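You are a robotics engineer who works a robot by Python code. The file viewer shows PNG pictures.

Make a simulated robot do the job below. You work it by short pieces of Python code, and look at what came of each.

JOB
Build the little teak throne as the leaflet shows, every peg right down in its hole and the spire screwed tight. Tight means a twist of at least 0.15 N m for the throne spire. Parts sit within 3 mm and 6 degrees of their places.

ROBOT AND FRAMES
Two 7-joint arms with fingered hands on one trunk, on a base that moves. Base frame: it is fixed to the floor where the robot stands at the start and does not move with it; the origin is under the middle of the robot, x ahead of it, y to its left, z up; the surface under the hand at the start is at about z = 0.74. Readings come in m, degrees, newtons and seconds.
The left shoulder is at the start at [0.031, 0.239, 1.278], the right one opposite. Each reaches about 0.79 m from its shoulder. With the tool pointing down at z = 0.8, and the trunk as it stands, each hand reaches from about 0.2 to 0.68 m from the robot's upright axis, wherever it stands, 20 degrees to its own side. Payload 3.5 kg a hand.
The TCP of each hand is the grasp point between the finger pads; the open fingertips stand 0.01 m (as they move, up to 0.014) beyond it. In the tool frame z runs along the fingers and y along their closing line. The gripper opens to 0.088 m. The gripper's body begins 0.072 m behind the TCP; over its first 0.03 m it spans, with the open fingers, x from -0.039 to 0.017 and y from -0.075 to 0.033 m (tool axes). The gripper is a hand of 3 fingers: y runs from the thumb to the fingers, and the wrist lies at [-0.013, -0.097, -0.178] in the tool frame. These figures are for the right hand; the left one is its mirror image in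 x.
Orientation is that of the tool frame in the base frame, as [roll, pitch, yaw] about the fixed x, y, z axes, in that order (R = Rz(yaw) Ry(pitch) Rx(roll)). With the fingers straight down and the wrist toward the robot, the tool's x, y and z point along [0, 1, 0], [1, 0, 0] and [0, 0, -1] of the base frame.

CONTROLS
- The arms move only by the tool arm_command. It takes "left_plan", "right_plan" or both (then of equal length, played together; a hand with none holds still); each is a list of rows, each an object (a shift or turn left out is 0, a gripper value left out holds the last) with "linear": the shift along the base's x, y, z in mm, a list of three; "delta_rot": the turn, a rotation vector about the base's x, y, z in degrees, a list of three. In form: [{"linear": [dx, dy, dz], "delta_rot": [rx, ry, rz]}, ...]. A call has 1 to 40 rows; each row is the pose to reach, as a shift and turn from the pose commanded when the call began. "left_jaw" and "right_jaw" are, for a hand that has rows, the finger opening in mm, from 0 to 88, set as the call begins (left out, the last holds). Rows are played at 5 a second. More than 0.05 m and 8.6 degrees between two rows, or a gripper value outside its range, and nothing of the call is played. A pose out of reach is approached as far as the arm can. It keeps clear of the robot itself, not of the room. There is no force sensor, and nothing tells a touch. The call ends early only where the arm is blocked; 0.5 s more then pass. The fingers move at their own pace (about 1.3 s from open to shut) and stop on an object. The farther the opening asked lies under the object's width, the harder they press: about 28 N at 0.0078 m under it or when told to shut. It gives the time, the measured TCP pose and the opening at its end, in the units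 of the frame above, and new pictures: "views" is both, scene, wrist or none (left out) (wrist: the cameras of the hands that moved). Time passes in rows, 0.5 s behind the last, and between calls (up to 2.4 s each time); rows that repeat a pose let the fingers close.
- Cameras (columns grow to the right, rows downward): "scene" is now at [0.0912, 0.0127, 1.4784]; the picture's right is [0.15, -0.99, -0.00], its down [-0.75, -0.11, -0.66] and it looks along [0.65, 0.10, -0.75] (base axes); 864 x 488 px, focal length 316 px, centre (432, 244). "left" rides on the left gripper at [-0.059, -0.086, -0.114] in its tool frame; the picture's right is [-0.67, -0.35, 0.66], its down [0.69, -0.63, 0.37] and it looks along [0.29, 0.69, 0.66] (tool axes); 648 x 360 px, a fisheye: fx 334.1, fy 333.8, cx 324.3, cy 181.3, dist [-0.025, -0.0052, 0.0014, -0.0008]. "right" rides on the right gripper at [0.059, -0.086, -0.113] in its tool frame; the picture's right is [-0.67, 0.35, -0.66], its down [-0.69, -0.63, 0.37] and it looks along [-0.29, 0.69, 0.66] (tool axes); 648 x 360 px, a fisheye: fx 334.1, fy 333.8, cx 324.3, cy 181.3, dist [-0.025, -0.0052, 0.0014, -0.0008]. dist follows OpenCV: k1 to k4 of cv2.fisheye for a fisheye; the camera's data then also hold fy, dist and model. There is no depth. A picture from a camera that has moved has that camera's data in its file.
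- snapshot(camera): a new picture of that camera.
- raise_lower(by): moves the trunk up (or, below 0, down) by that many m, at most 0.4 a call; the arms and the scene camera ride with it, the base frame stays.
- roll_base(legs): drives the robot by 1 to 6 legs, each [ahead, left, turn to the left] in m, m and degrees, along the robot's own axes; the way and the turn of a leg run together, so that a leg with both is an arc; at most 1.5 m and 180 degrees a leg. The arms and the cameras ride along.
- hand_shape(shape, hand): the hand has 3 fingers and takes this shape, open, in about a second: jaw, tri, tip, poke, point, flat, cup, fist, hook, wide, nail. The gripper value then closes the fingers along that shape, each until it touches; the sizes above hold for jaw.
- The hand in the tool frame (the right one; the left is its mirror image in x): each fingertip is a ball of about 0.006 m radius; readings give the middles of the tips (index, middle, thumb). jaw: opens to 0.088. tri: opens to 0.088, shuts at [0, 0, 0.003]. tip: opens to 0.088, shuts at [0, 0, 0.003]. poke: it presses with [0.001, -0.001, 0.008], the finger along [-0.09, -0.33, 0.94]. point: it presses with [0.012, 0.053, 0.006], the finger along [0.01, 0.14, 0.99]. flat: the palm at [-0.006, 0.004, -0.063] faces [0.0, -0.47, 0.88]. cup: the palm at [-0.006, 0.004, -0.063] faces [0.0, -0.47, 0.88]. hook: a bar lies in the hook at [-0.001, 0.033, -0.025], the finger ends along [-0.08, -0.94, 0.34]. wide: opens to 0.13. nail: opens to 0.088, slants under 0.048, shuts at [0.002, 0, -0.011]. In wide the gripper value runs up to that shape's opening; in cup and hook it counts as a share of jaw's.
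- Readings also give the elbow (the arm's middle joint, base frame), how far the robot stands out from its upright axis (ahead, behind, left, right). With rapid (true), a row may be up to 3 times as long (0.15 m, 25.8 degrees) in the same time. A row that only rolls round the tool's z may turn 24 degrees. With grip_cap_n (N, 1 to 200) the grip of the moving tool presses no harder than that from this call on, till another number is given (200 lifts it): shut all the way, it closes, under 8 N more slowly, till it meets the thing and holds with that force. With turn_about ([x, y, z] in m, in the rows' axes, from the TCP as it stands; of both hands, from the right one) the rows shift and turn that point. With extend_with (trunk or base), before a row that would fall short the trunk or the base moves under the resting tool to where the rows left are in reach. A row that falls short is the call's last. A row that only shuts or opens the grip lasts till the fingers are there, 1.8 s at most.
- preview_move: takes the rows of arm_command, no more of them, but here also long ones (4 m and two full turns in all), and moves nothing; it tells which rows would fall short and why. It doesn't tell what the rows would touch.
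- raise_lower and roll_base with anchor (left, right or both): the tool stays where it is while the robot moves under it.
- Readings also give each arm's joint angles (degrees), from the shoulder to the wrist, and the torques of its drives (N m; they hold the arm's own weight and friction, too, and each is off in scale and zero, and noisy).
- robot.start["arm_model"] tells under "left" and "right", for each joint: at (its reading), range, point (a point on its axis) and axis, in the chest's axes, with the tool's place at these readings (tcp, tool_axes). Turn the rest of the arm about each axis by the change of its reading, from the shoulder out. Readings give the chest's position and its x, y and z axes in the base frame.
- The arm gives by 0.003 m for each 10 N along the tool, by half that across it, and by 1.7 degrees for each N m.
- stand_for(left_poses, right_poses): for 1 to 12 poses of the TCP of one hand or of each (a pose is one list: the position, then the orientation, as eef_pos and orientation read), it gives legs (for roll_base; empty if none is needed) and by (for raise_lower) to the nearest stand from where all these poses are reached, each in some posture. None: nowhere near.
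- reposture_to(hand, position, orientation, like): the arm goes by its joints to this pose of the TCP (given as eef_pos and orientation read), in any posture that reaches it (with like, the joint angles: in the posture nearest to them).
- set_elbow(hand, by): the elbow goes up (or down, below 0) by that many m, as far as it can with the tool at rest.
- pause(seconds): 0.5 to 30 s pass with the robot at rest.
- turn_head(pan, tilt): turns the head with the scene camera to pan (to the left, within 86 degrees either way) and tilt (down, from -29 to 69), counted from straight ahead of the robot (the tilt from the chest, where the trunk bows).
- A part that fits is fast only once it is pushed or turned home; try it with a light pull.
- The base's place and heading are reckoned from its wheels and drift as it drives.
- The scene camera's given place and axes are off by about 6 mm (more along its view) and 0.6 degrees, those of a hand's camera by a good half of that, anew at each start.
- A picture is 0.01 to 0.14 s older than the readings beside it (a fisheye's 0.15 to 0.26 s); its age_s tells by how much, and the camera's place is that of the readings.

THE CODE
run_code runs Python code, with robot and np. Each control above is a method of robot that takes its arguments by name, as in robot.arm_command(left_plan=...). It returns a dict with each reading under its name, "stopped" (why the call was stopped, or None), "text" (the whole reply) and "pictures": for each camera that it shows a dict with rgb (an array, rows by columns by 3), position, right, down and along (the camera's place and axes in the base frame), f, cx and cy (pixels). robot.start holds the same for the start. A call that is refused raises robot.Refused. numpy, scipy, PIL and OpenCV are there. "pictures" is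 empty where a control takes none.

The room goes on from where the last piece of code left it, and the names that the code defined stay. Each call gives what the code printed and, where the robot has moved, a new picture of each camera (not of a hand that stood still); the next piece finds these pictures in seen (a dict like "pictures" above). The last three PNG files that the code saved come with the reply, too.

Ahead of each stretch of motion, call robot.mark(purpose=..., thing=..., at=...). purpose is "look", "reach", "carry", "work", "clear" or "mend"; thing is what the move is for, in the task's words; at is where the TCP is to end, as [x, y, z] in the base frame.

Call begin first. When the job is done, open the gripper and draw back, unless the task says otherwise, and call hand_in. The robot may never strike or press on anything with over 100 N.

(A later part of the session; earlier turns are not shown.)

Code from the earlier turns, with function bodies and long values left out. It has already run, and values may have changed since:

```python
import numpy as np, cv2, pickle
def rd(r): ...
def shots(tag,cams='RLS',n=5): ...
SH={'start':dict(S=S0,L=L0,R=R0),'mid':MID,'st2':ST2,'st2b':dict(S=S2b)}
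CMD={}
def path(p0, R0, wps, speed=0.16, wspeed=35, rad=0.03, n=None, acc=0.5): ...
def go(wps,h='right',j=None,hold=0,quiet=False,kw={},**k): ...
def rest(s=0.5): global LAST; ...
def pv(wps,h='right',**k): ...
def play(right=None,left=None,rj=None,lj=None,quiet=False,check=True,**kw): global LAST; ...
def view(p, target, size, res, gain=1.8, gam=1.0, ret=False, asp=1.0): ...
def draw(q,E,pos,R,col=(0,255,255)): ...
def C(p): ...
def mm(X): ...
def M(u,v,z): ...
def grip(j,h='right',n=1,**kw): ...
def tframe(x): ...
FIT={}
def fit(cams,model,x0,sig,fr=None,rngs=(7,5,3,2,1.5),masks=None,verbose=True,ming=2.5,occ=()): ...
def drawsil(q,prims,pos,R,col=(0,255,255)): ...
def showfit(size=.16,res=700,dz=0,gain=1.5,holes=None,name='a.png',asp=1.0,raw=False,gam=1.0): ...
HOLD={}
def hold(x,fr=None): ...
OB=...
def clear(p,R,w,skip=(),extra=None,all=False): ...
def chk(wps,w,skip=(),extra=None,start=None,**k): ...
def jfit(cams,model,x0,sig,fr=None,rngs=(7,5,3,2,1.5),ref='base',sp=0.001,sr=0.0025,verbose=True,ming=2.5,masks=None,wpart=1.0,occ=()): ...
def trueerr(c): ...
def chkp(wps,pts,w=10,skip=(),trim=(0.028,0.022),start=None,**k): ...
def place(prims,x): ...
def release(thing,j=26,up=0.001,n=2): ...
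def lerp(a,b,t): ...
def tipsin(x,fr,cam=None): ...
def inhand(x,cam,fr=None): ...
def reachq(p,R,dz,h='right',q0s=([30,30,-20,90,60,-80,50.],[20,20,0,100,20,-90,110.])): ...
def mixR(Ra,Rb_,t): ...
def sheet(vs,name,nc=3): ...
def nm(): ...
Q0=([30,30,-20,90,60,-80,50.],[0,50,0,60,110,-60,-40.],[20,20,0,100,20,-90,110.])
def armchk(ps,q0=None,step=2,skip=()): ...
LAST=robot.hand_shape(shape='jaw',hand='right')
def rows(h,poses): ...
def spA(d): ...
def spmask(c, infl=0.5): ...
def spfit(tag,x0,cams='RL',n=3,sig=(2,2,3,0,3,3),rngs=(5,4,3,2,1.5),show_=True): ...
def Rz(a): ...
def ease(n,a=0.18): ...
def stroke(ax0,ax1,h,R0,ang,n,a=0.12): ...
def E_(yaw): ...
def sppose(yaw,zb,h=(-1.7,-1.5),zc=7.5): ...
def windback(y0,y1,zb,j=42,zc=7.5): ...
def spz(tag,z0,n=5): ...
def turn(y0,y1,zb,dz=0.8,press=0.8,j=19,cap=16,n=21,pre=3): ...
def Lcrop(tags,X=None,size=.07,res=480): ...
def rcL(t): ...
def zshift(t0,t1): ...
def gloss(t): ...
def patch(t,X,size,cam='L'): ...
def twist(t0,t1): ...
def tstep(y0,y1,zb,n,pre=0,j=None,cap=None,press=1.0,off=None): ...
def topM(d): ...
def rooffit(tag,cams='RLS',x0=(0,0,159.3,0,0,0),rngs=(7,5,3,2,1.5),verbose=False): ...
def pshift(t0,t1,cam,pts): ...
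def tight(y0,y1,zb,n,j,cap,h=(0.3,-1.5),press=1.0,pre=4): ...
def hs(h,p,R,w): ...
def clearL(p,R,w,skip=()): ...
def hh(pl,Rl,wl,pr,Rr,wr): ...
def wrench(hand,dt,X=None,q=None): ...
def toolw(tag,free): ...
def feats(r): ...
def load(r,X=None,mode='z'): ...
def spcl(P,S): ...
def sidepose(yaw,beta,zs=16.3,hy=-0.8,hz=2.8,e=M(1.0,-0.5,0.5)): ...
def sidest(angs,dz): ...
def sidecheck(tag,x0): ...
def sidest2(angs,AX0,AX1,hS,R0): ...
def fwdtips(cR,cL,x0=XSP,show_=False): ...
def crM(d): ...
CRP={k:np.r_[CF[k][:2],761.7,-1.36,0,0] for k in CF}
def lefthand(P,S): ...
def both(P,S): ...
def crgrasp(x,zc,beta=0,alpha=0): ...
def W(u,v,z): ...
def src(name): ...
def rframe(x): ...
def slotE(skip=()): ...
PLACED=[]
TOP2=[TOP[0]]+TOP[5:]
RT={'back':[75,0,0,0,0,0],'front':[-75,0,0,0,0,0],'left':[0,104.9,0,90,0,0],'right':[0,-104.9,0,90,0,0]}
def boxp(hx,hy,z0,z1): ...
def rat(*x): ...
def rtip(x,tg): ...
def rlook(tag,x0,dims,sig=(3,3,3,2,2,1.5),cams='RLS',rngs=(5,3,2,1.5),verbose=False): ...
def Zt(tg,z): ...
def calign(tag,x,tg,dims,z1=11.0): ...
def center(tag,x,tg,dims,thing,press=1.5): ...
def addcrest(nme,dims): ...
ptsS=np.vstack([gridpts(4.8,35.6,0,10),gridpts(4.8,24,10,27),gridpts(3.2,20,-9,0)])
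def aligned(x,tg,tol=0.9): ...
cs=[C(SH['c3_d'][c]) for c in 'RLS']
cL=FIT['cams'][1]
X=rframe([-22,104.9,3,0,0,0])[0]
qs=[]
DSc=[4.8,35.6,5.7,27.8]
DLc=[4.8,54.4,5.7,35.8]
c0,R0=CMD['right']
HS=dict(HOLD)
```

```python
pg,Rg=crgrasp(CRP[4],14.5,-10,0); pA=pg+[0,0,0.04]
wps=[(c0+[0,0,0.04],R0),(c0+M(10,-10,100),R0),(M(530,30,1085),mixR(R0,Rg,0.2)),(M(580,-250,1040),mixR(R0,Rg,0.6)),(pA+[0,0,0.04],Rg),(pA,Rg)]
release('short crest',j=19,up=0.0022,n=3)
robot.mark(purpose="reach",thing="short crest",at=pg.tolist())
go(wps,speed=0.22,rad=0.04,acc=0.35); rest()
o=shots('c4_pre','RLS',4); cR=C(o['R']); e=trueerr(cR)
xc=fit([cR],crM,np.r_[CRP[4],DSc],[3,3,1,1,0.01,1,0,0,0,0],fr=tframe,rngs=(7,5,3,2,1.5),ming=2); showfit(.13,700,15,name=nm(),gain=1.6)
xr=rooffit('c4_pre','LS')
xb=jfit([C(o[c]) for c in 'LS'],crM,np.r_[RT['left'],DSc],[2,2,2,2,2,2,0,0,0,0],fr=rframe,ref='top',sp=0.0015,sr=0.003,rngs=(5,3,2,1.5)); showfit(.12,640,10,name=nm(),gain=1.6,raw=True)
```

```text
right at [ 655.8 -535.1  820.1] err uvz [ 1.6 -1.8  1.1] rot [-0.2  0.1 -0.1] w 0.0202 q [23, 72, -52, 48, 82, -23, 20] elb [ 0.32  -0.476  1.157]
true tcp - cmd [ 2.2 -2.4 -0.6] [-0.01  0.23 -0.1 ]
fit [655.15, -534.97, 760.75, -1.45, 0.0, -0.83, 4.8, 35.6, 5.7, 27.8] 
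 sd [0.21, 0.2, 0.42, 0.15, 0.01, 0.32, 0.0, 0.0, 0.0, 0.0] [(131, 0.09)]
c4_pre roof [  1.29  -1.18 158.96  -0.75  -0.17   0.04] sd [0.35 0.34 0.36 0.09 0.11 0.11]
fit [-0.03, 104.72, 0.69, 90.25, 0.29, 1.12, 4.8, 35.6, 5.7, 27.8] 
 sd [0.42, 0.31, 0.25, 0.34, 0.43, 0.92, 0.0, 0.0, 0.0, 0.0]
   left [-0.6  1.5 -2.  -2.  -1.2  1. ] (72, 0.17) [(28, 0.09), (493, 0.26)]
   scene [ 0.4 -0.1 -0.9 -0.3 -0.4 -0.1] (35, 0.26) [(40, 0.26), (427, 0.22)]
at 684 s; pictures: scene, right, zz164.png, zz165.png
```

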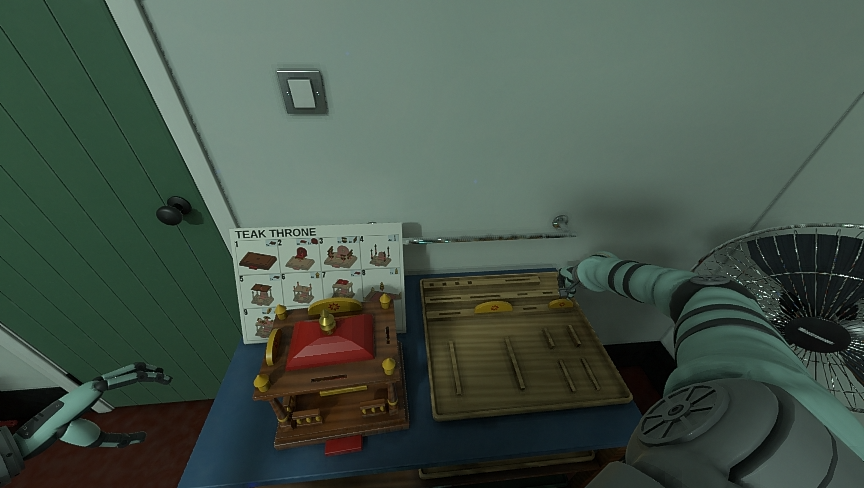

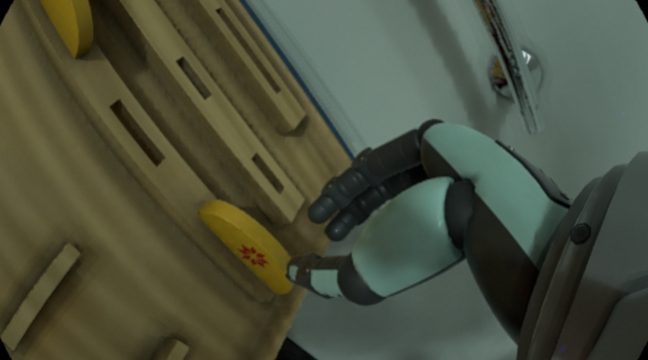

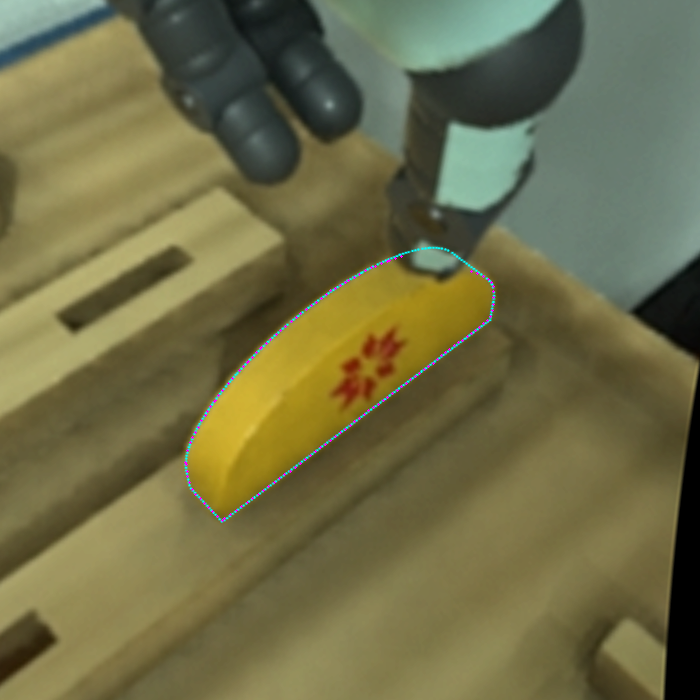

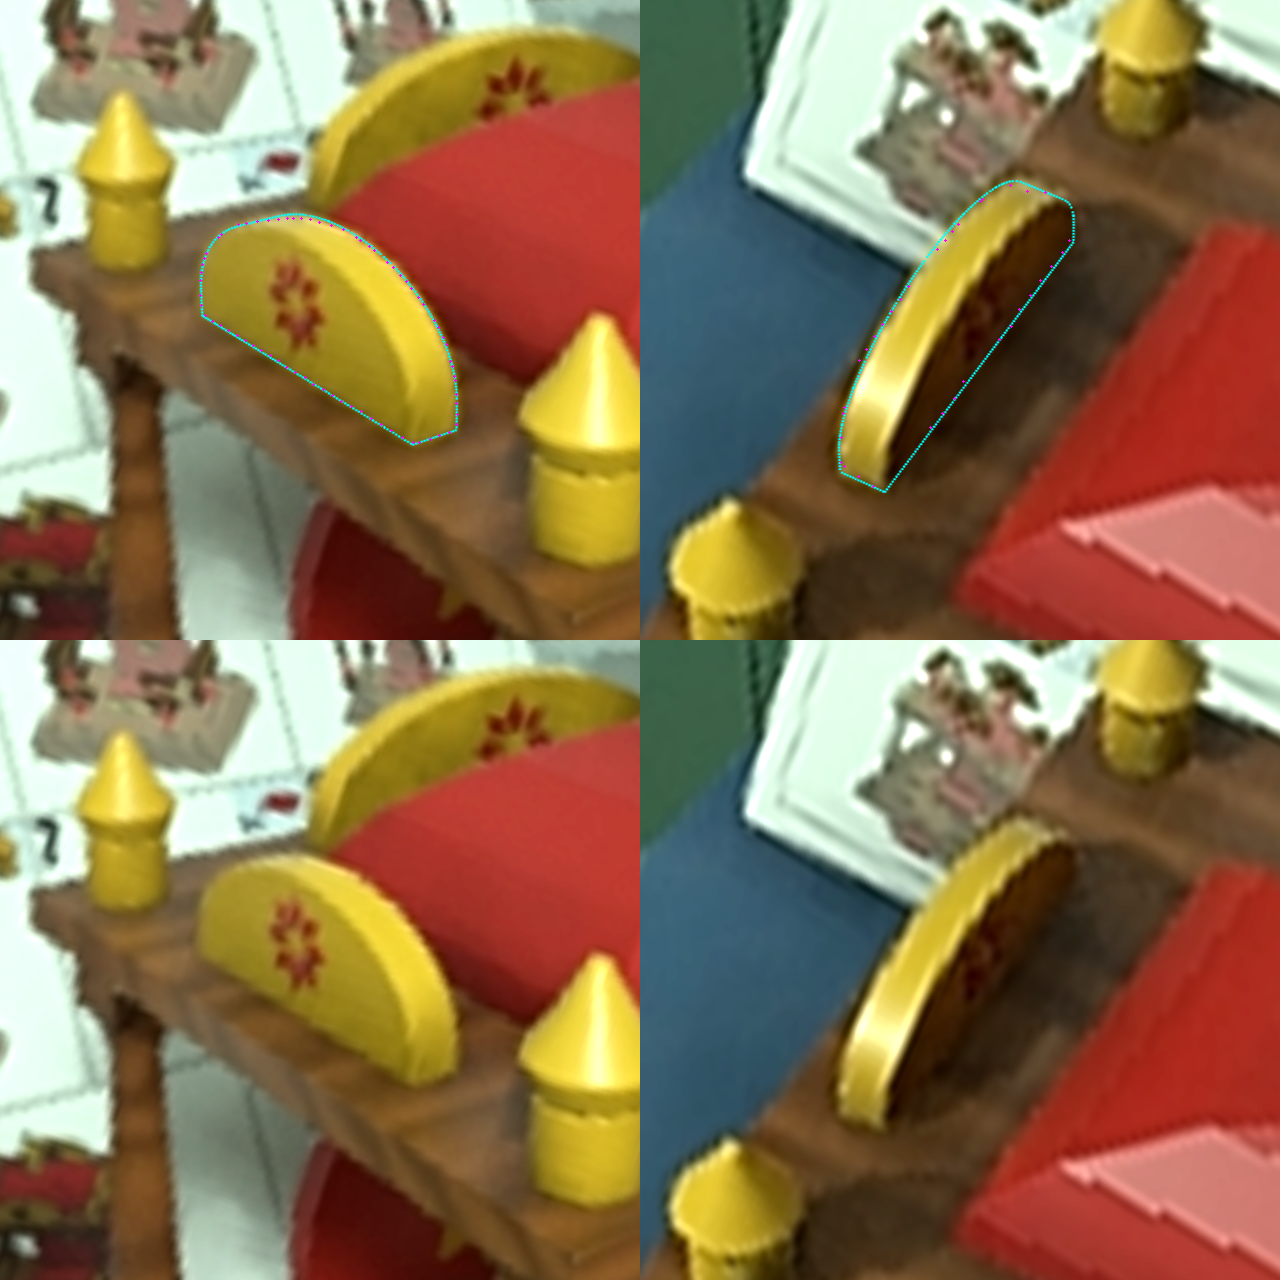

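```python
addcrest('left',DSc); TOP2[-1]=(TOP2[-1][0]+[0,0,0.0005],'g')
pg,Rg=crgrasp(xc,15,-10,0); pg=pg-e*0.7
robot.mark(purpose="reach",thing="short crest",at=pg.tolist())
go([(pg,Rg)],j=26,speed=0.09); grip(0,grip_cap_n=200); rest()
o=shots('c4g','R',3); cR=C(o['R']); trueerr(cR); print(LAST['right_gripper_width'],LAST['right_fingertips'])
x1=fit([cR],crM,np.r_[xc[:6],DSc],[2,2,1,2,2,2,0,0,0,0],fr=tframe,rngs=(5,3,2,1.5),ming=2); showfit(.12,700,15,name=nm(),gain=1.6)
print(inhand(x1,cR,tframe)); tipsin(x1,tframe,cR)
hold(x1,tframe); OB.pop('crest4',None)
tg=RT['right']; c0,R0=CMD['right']; ph,Rh=rat(*Zt(tg,20))
wps=[(c0+[0,0,0.035],R0),(M(630,-490,890),R0),(M(540,-230,1020),mixR(R0,Rh,0.6)),(ph+M(3,-22,58),Rh),(ph+[0,0,0.018],Rh),(ph,Rh)]
chk(wps,8,extra=both,skip=('roof','rack1'),rad=0.04); chkp(wps,ptsS,8,rad=0.04,skip=('rack1',)); pv(wps+[rat(*tg)],speed=0.2,rad=0.04); armchk(path(c0,R0,wps,speed=0.2,rad=0.04)); print(mm(ph))
```

```text
right at [ 655.3 -533.   780.5] err uvz [ 1.6 -1.   1.5] rot [-0.2  0.1  0. ] w 0.0266 q [24, 63, -50, 36, 89, -20, 5] elb [ 0.329 -0.448  1.12 ]
right at [ 655.6 -533.1  780.7] err uvz [ 2.  -1.1  1.7] rot [-0.2  0.1  0. ] w 0.0054 q [25, 63, -49, 35, 90, -20, 5] elb [ 0.328 -0.446  1.12 ]
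true tcp - cmd [ 1.5 -0.3 -0.2] [-0.04  0.29  0.01]
0.0057 [[0.0051, 0.0072, 0.0033], [-0.0102, 0.0085, 0.0032], [-0.0002, -0.0091, 0.0017]]
fit [654.45, -534.86, 761.48, -2.51, -0.04, 0.29, 4.8, 35.6, 5.7, 27.8] 
 sd [0.38, 0.39, 0.58, 0.46, 0.7, 0.52, 0.0, 0.0, 0.0, 0.0] [(114, 0.11)]
(array([ 0.5, -0.6, 17.5]), array([ 0.1 , 10.02,  1.06]))
tips in part frame [[7.6, 7.1, 13.2], [9.2, -7.9, 16.0], [-8.6, 1.9, 15.7]]
part in tool [ 0.2  0.8 17.7] [ 0.4 10.   1. ]
min clear 23.4 tray at [ 653.7 -532.   780.2]
hand (np.float64(22.9), 'tray', array([ 653.7, -532. ,  779.7])) part (np.float64(29.7), 'finFR', array([481.1, -49.1, 998.3]))
21 every row is in reach
arm (148, 'finFR', [480.4, -44.1, 975.3]) end q [42, 64, -48, 113, 89, -59, -4] elbow [ 377.5 -415.2 1167.4] wrist [ 467.2 -142.7 1152.1]
[480.4 -44.1 975.3]
at 688 s; pictures: scene, right, zz166.png
```

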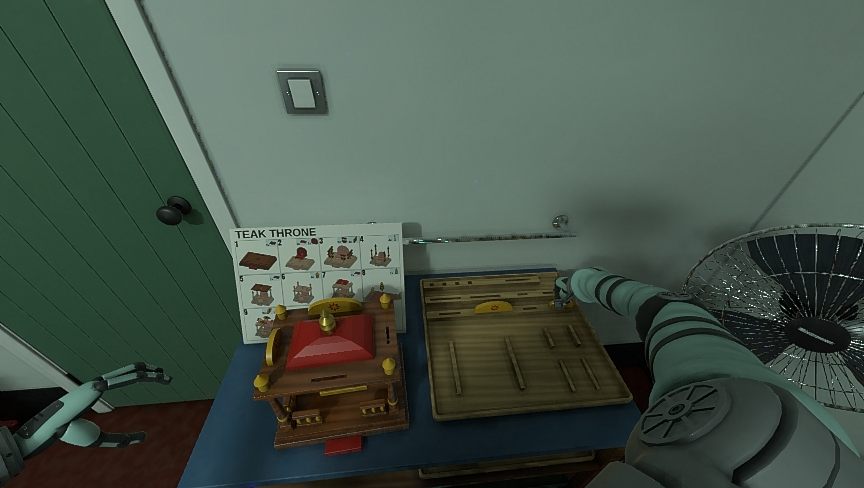

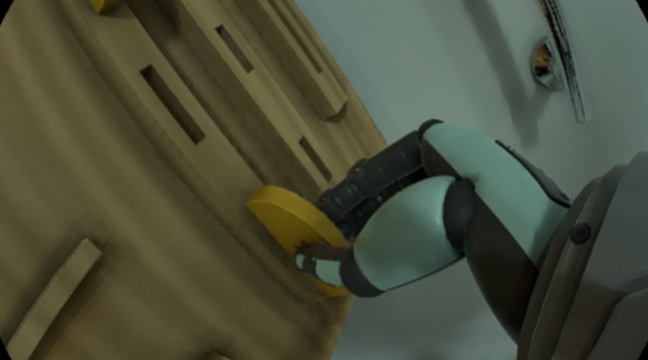

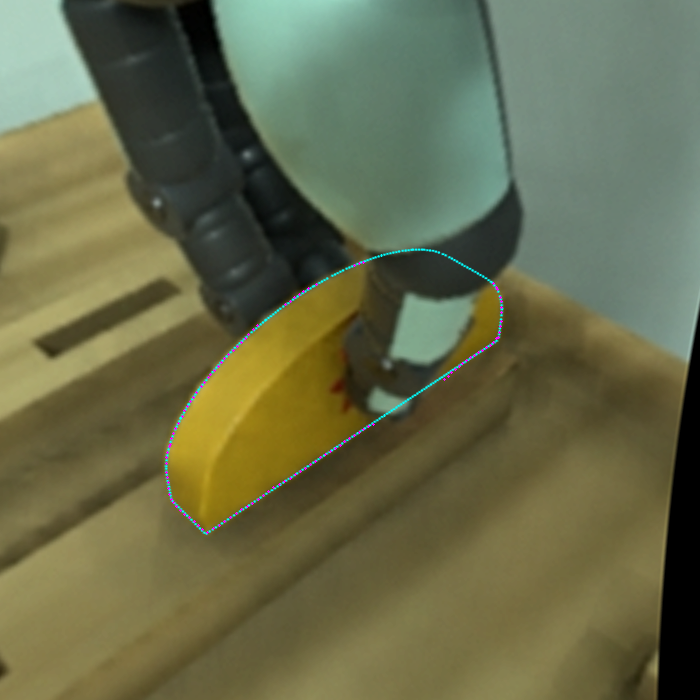

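```python
robot.mark(purpose="carry",thing="short crest",at=rat(*tg)[0].tolist())
go(wps,speed=0.2,rad=0.04,acc=0.3)
x=rlook('c4_h',Zt(tg,20),DSc,rngs=(7,5,3,2,1.5),sig=(3,3,3,4,3,3),verbose=True); showfit(.13,640,5,name=nm(),gain=1.6,raw=True); print(inhand(x,FIT['cams'][0],rframe), LAST['right_fingertips'])
```

```text
right at [483.1 -44.  977.2] err uvz [2.7 0.1 1.9] rot [-0.1  0.2 -0.1] w 0.004 q [46, 67, -54, 114, 89, -55, -4] elb [ 0.38  -0.417  1.187]
fit [-0.02, -108.67, 21.13, 101.44, 5.01, 8.05, 4.8, 35.6, 5.7, 27.8] 
 sd [0.18, 0.16, 0.22, 0.26, 0.38, 0.42, 0.0, 0.0, 0.0, 0.0]
   right [-2.3  0.5 -0.5  0.1 -1.9 -0.7] (113, 0.16) [(78, 0.3), (658, 0.35)]
   left [ 0.3  1.8 -2.1 -1.6 -0.4 -0.5] (38, 0.22) [(28, 0.11), (568, 0.26)]
   scene [ 0.7 -0.2 -0.9 -0.6 -0.7  0.3] (30, 0.15) [(34, 0.27), (403, 0.23)]
(array([ 1.1, -2.8, 16.3]), array([  7.83,  14.11, -10.8 ])) [[0.0048, 0.0063, 0.003], [-0.0103, 0.0087, 0.0024], [-0.0021, -0.0079, 0.0009]]
at 693 s; pictures: scene, right, zz167.png
```

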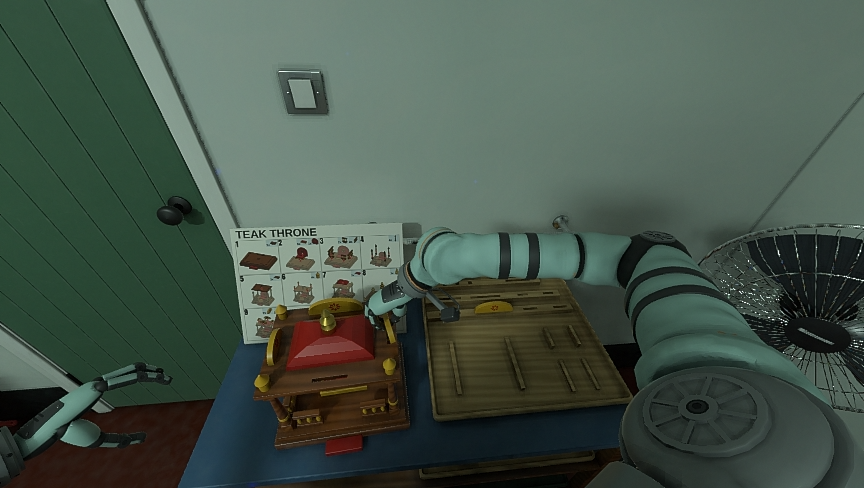

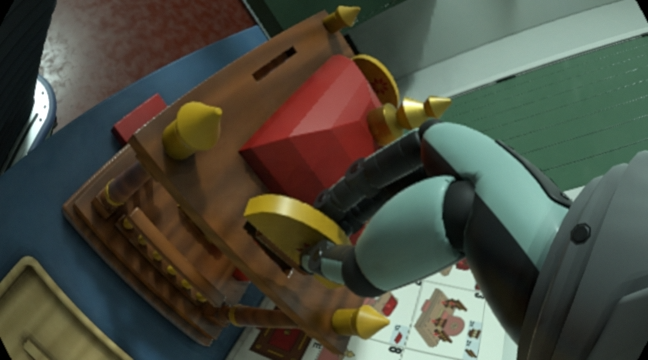

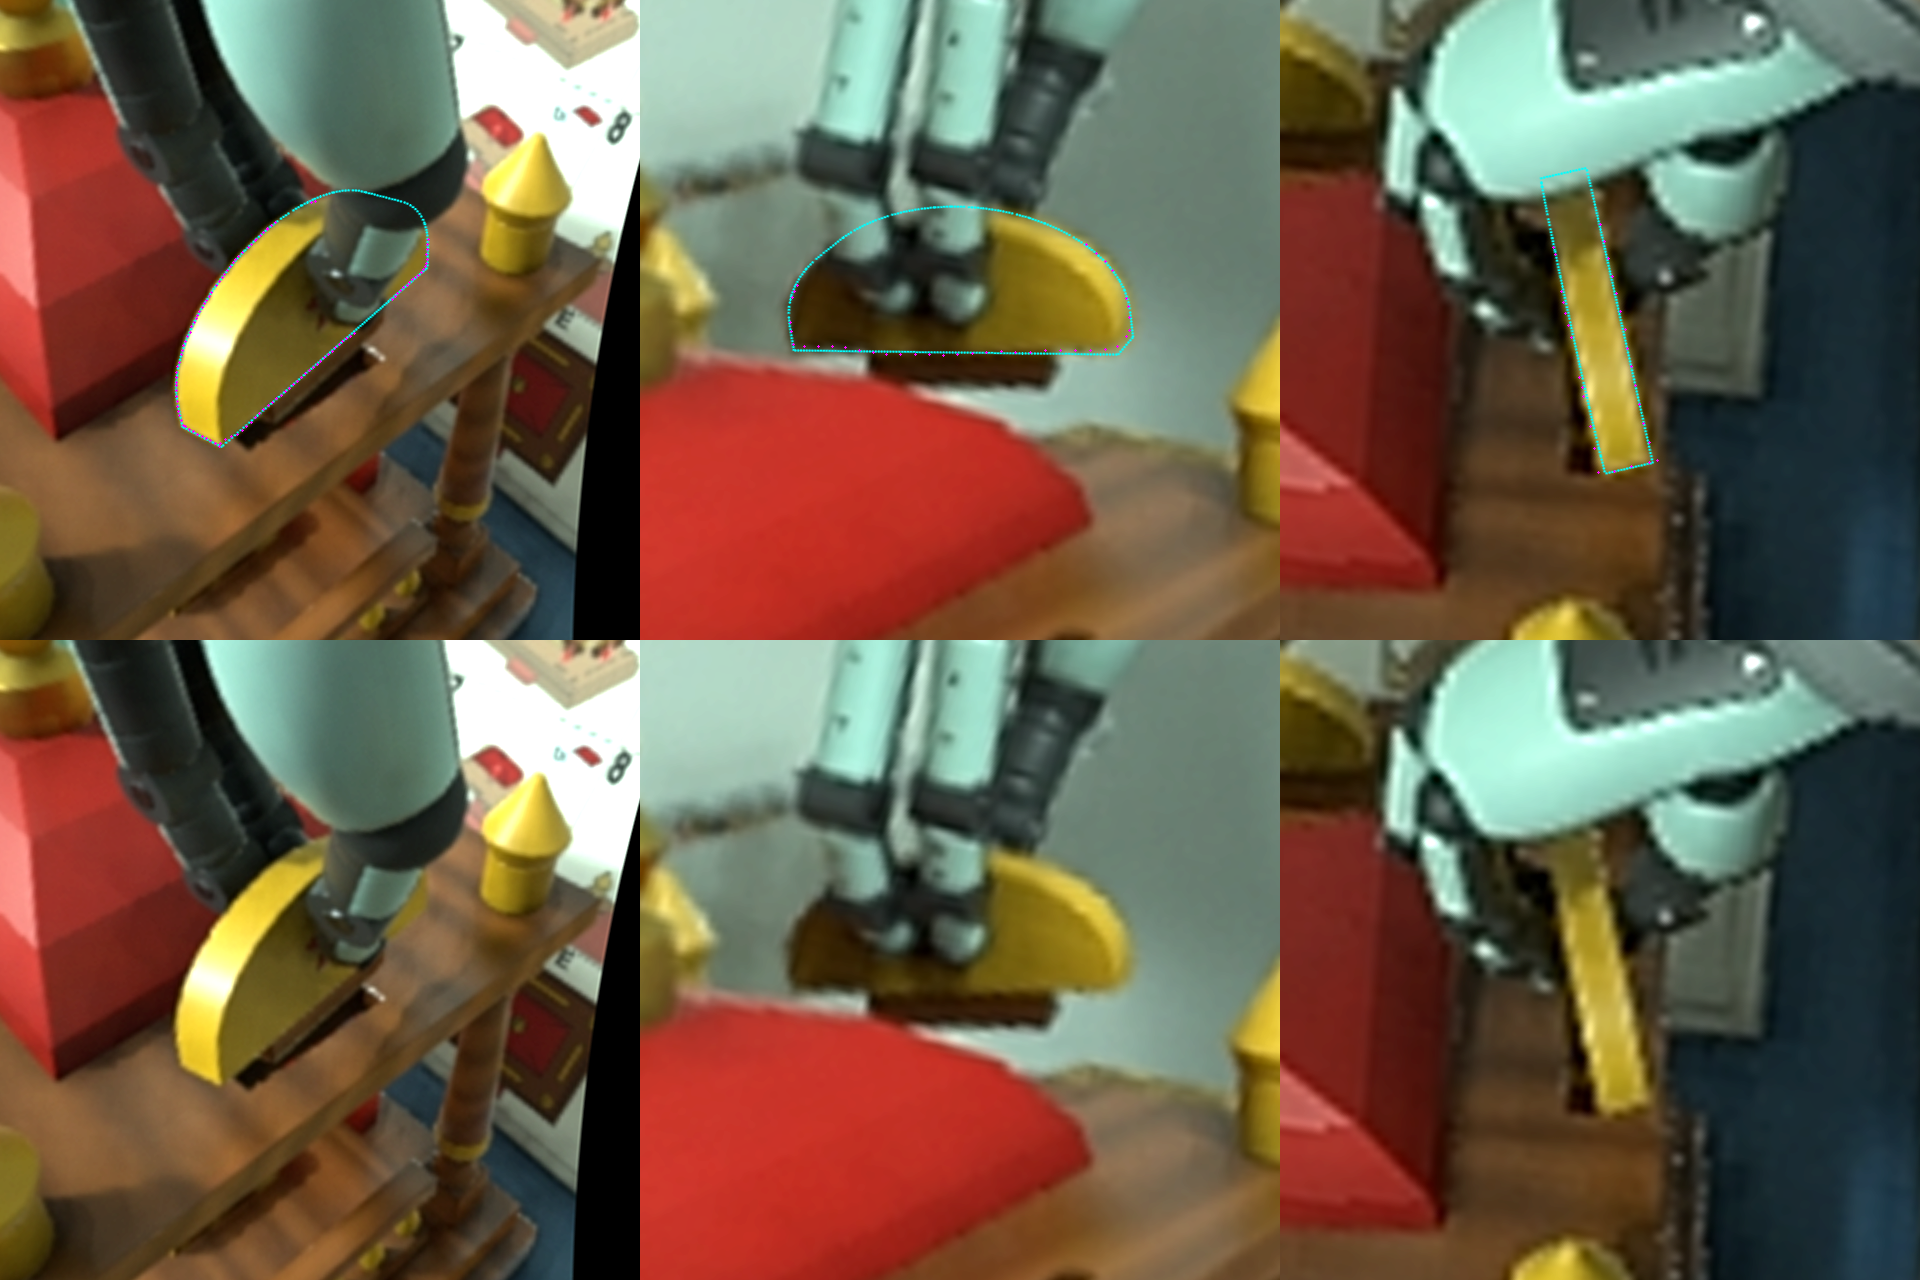

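```python
hold(x,rframe); p,R=rat(*tg); print(mm(p),[clear(p,R,w,extra=both,all=True,skip=('roof',))[:3] for w in (4,14,19)], clear(p,R,4,all=True)[:2])
tipsin(x,rframe,FIT['cams'][0])
ps=[rat(*lerp(np.array(x[:6]),np.array(Zt(tg,18)),s)) for s in (0.15,0.45,0.8)]+[rat(*Zt(tg,z)) for z in (17,14.5,12.2,11.3)]
print(robot.preview_move(right_plan=rows('right',ps+[(p,R)]))['text'][:200]); armchk(ps+[(p,R)])
```

```text
part in tool [ 0.1 -2.9 16.6] [  7.9  14.2 -10.8]
[479.5 -42.2 954.2] [[('dome', np.float64(12.0)), ('finFR', np.float64(38.7)), ('finBR', np.float64(51.8))], [('dome', np.float64(9.3)), ('finFR', np.float64(38.9)), ('finBR', np.float64(51.2))], [('dome', np.float64(7.3)), ('finFR', np.float64(39.0)), ('finBR', np.float64(50.9))]] [('roof', np.float64(6.7)), ('finFR', np.float64(38.7))]
tips in part frame [[8.2, 5.4, 13.4], [7.4, -9.2, 17.8], [-7.3, 1.8, 14.7]]
every row is in reach
right fingertips at the last pose, as now bent (base frame): [[0.453, 0.152, 0.952], [0.467, 0.158, 0.956], [0.464, 0.14, 0.954]]
arm (119, 'finFR', [479.5, -42.2, 954.2]) end q [32, 64, -46, 118, 63, -47, 11] elbow [ 352.  -434.4 1141.6] wrist [ 433.8 -160.5 1112.6]
at 693 s; pictures: scene
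```

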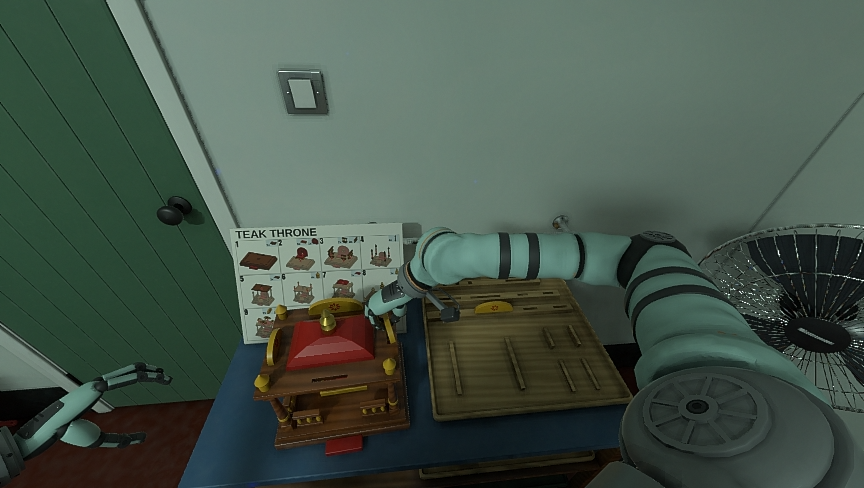

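```python
play(right=ps)
x=rlook('c4_h2',Zt(tg,11.3),DSc,verbose=True); print('over',x[:6].round(2),'tip',rtip(x,tg).round(2)); print(inhand(x,FIT['cams'][0],rframe)); showfit(.11,640,5,name=nm(),gain=1.6,raw=True)
```

```text
right at [480.4 -42.8 965.9] err uvz [ 0.8 -0.6  0.4] rot [-0.3 -0.1 -0.3] w 0.004 q [35, 66, -48, 120, 64, -47, 14] elb [ 0.357 -0.436  1.156]
fit [-0.68, -102.62, 8.93, 80.78, 1.09, -5.7, 4.8, 35.6, 5.7, 27.8] 
 sd [0.22, 0.25, 0.27, 0.47, 0.53, 0.5, 0.0, 0.0, 0.0, 0.0]
   right [-0.8  0.5  0.3  1.3 -1.  -0.4] (110, 0.27) [(54, 0.19), (546, 0.4)]
   left [ 0.   1.8 -2.2 -1.9 -0.2 -0.9] (18, 0.33) [(28, 0.12), (569, 0.28)]
   scene [ 0.3 -0.  -0.6 -0.2 -0.7 -0.3] (26, 0.27) [(28, 0.2), (408, 0.25)]
over [  -0.68 -102.62    8.93   80.78    1.09   -5.7 ] tip [3.11 0.7  0.77]
(array([ 2. , -1. , 18.1]), array([ 3.  , 14.77, -1.1 ]))
at 696 s; pictures: scene, right, zz168.png
```

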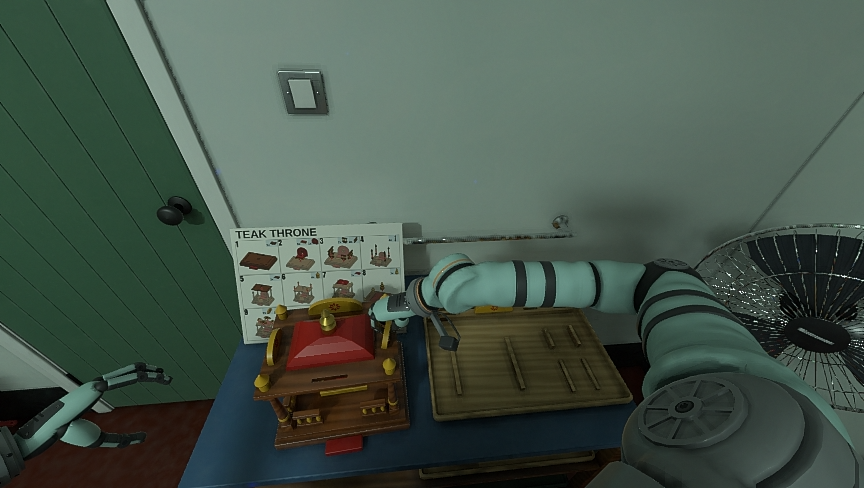

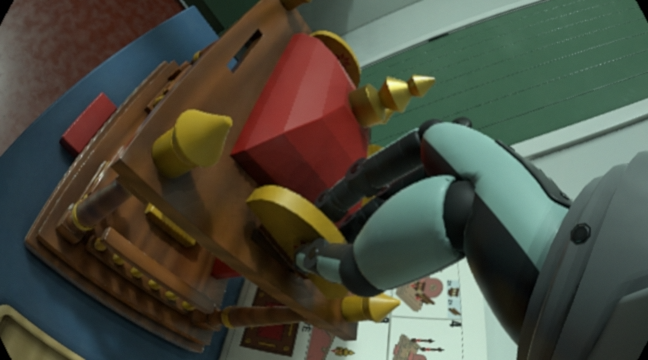

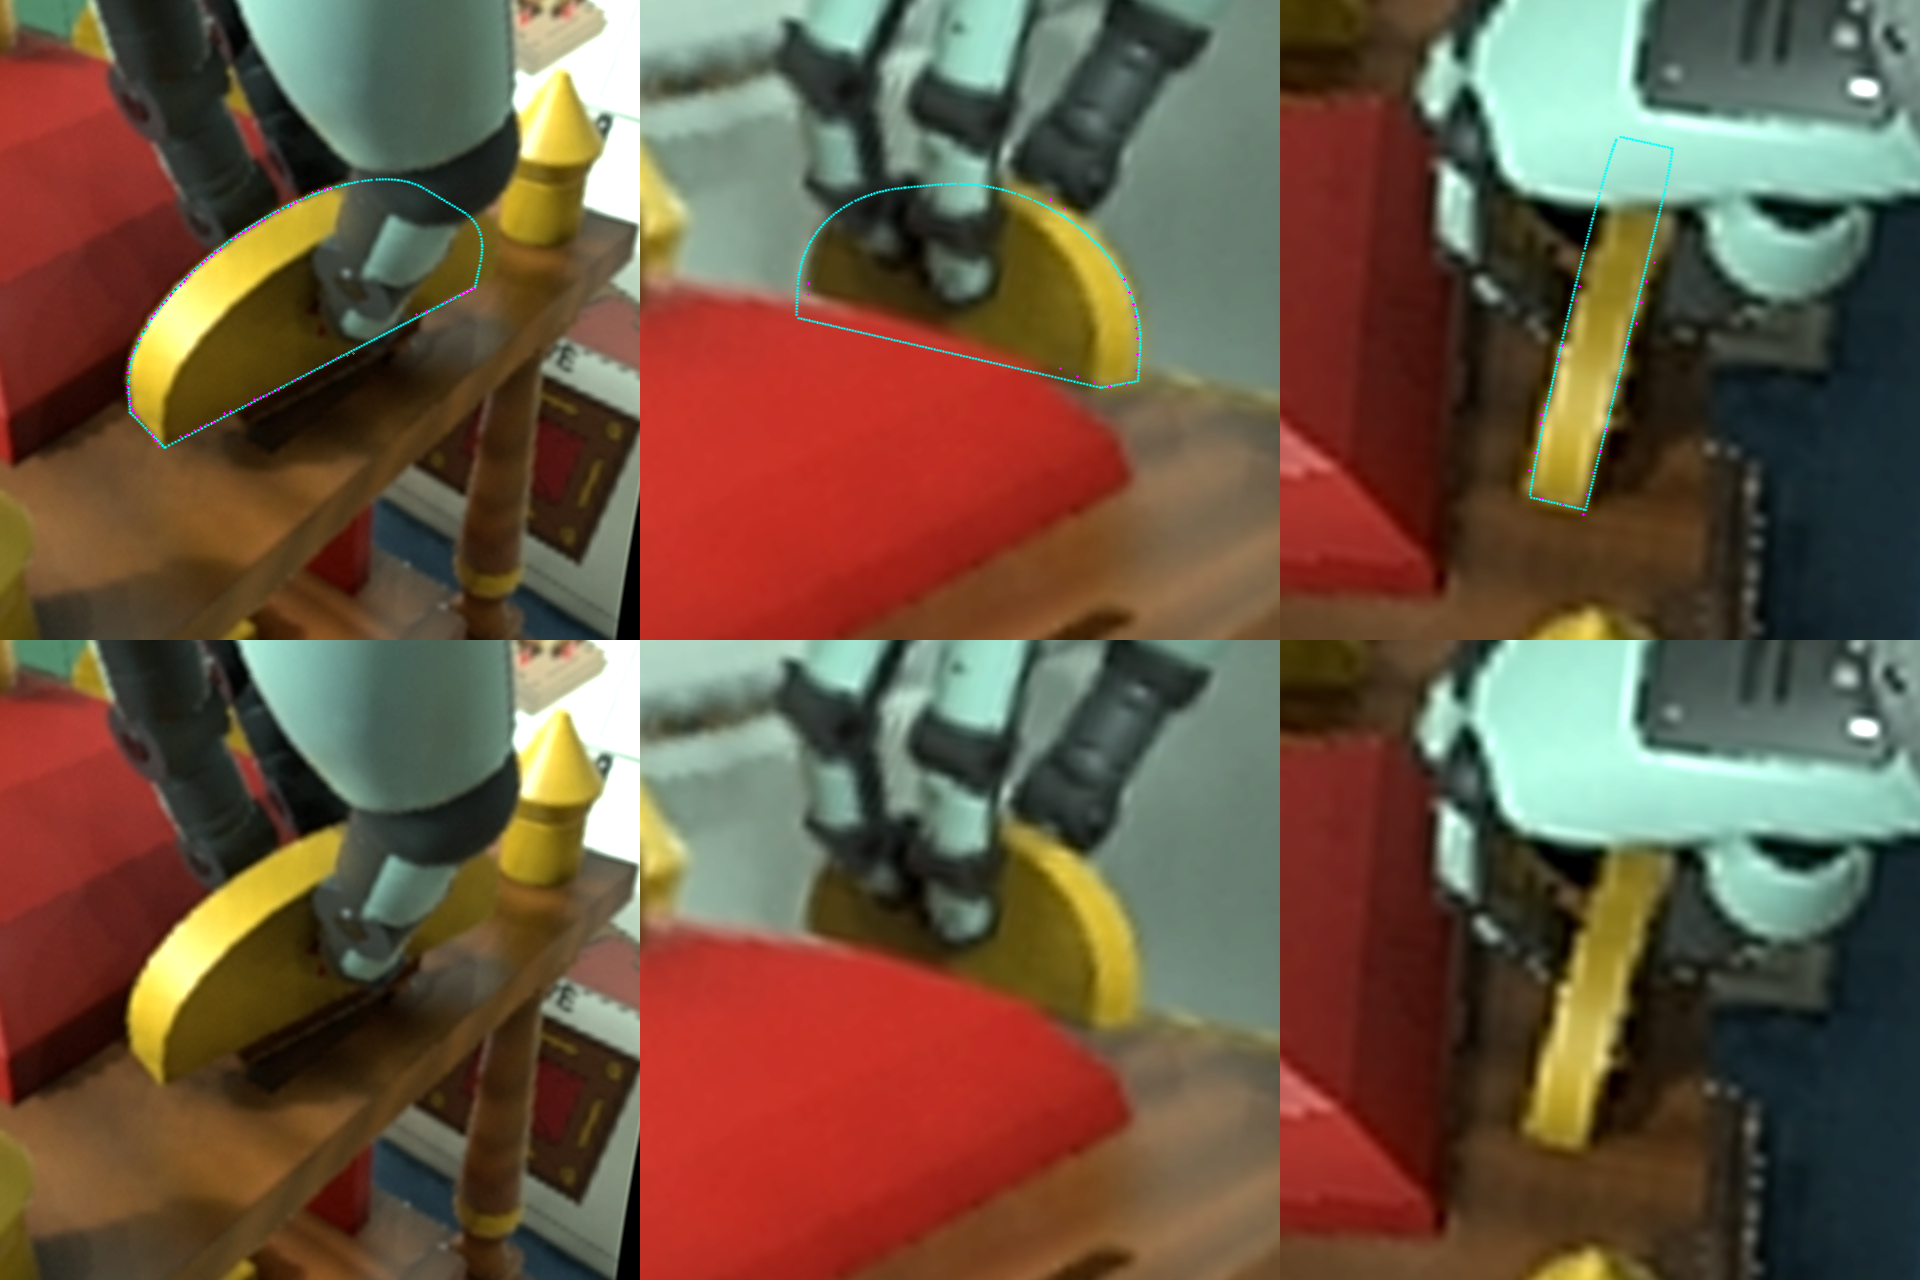

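```python
print(LAST['right_fingertips'],LAST['right_gripper_width'],load(rd(LAST),mode='T')[0].round(2))
x=jfit([C(SH['c4_h2'][c]) for c in 'RLS'],crM,np.r_[x[:3],78,1,-6,DSc],[3,3,3,5,4,4,0,0,0,0],fr=rframe,ref='top',sp=0.0015,sr=0.003,rngs=(7,5,3,2,1.5)); print(inhand(x,FIT['cams'][0],rframe))
o=shots('c4_h3','RLS',4)
x=jfit([C(o[c]) for c in 'RLS'],crM,np.r_[x[:6],DSc],[3,3,3,5,4,4,0,0,0,0],fr=rframe,ref='top',sp=0.0015,sr=0.003,rngs=(7,5,3,2,1.5)); print(inhand(x,FIT['cams'][0],rframe)); print(rtip(x,tg)); showfit(.11,640,5,name=nm(),gain=1.6,raw=True); tipsin(x,rframe,FIT['cams'][0])
```

```text
[[0.0048, 0.0063, 0.003], [-0.0114, 0.0059, 0.002], [0.0, -0.0092, 0.0016]] 0.004 [-0.02  1.17 -1.05 -0.08]
fit [-0.48, -103.72, 10.18, 78.03, -1.92, -7.62, 4.8, 35.6, 5.7, 27.8] 
 sd [0.19, 0.23, 0.27, 0.44, 0.55, 0.45, 0.0, 0.0, 0.0, 0.0]
   right [-0.9  0.5  0.4  1.3 -0.8 -0.3] (114, 0.17) [(53, 0.2), (544, 0.39)]
   left [ 0.   1.8 -2.2 -1.9 -0.2 -0.8] (15, 0.15) [(28, 0.12), (567, 0.28)]
   scene [ 0.4 -0.1 -0.9 -0.4 -0.4  0.3] (25, 0.09) [(28, 0.18), (406, 0.25)]
(array([ 1.3, -1.9, 16.8]), array([ 1.45, 11.39,  1.79]))
fit [-0.44, -103.76, 10.26, 77.85, -2.32, -7.72, 4.8, 35.6, 5.7, 27.8] 
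 sd [0.2, 0.23, 0.27, 0.44, 0.55, 0.46, 0.0, 0.0, 0.0, 0.0]
   right [-0.9  0.5  0.4  1.5 -0.5 -0.3] (112, 0.18) [(51, 0.22), (544, 0.42)]
   left [ 0.1  1.8 -2.3 -2.  -0.4 -0.8] (14, 0.15) [(28, 0.12), (569, 0.28)]
   scene [ 0.4 -0.1 -0.9 -0.4 -0.4  0.4] (25, 0.11) [(28, 0.18), (408, 0.26)]
(array([ 1.2, -1.9, 16.7]), array([ 1.39, 10.96,  1.97]))
[ 2.14669491 -0.12065697  2.1432495 ]
tips in part frame [[7.7, 6.4, 12.9], [7.8, -9.3, 17.0], [-7.7, 1.4, 14.9]]
at 696 s; pictures: zz169.png
```

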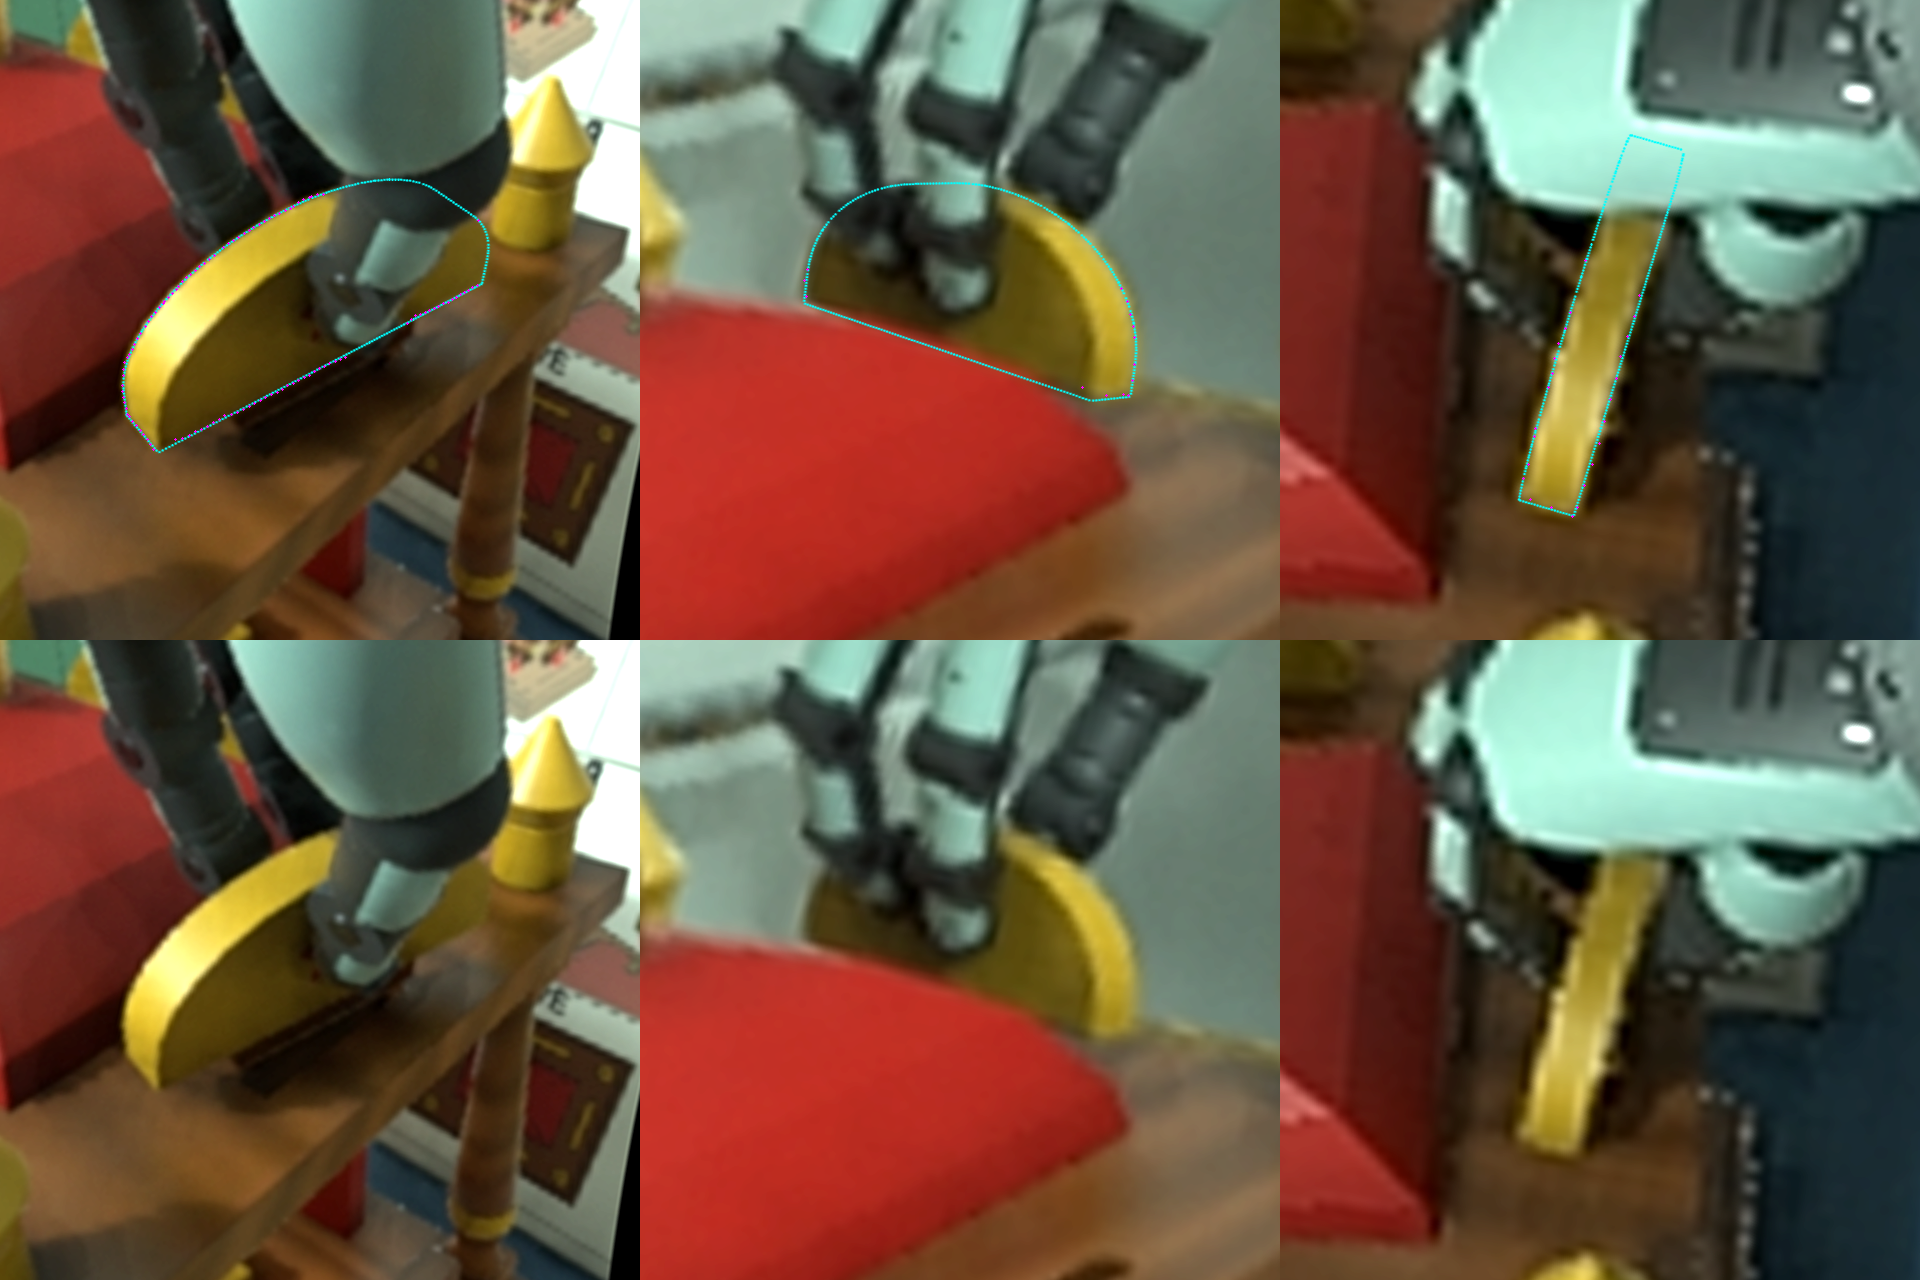

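```python
hold(x,rframe); xs=np.array(x[:6]); xs[2]+=0.8
ps=[rat(*lerp(xs,np.array(Zt(tg,11.8)),s)) for s in (0.15,0.45,0.8,1.0)]+[rat(*Zt(tg,11.0))]
play(right=ps); print(LAST['right_fingertips'])
x=rlook('c4_h4',Zt(tg,11),DSc,sig=(3,3,3,5,4,4),rngs=(7,5,4,3,2,1.5),verbose=True); print('over',x[:6].round(2),'tip',rtip(x,tg).round(2)); print(inhand(x,FIT['cams'][0],rframe),LAST['right_fingertips']); showfit(.11,640,5,name=nm(),gain=1.6,raw=True)
```

```text
part in tool [ 1.  -2.1 17.6] [ 1.7 10.8  2.2]
right at [482.5 -41.5 967.4] err uvz [1.7 0.1 1. ] rot [ 0.3 -0.3 -0.2] w 0.0041 q [47, 67, -56, 114, 87, -50, -6] elb [ 0.384 -0.414  1.189]
[[0.0048, 0.0063, 0.003], [-0.009, 0.0084, 0.0027], [-0.0022, -0.0102, 0.0016]]
fit [2.84, -106.36, 12.36, 109.03, 1.09, 5.59, 4.8, 35.6, 5.7, 27.8] 
 sd [0.26, 0.22, 0.36, 0.59, 0.87, 0.41, 0.0, 0.0, 0.0, 0.0]
   right [-0.3  0.6  0.5  0.3 -0.7  0.2] (97, 0.2) [(45, 0.28), (649, 0.33)]
   left [ 0.2  1.8 -2.1 -1.7 -0.4 -0.1] (25, 0.17) [(28, 0.09), (565, 0.27)]
   scene [ 0.4 -0.1 -0.7 -0.4 -0.8 -0.4] (24, 0.27) [(32, 0.19), (406, 0.23)]
over [   2.84 -106.36   12.36  109.03    1.09    5.59] tip [-2.26 -2.95  4.2 ]
(array([-1.5, -3.6, 16. ]), array([  5.48,  11.39, -17.49])) [[0.0044, 0.004, 0.0013], [-0.0078, 0.009, 0.0025], [-0.0065, -0.0084, 0.001]]
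at 698 s; pictures: scene, right, zz170.png
```

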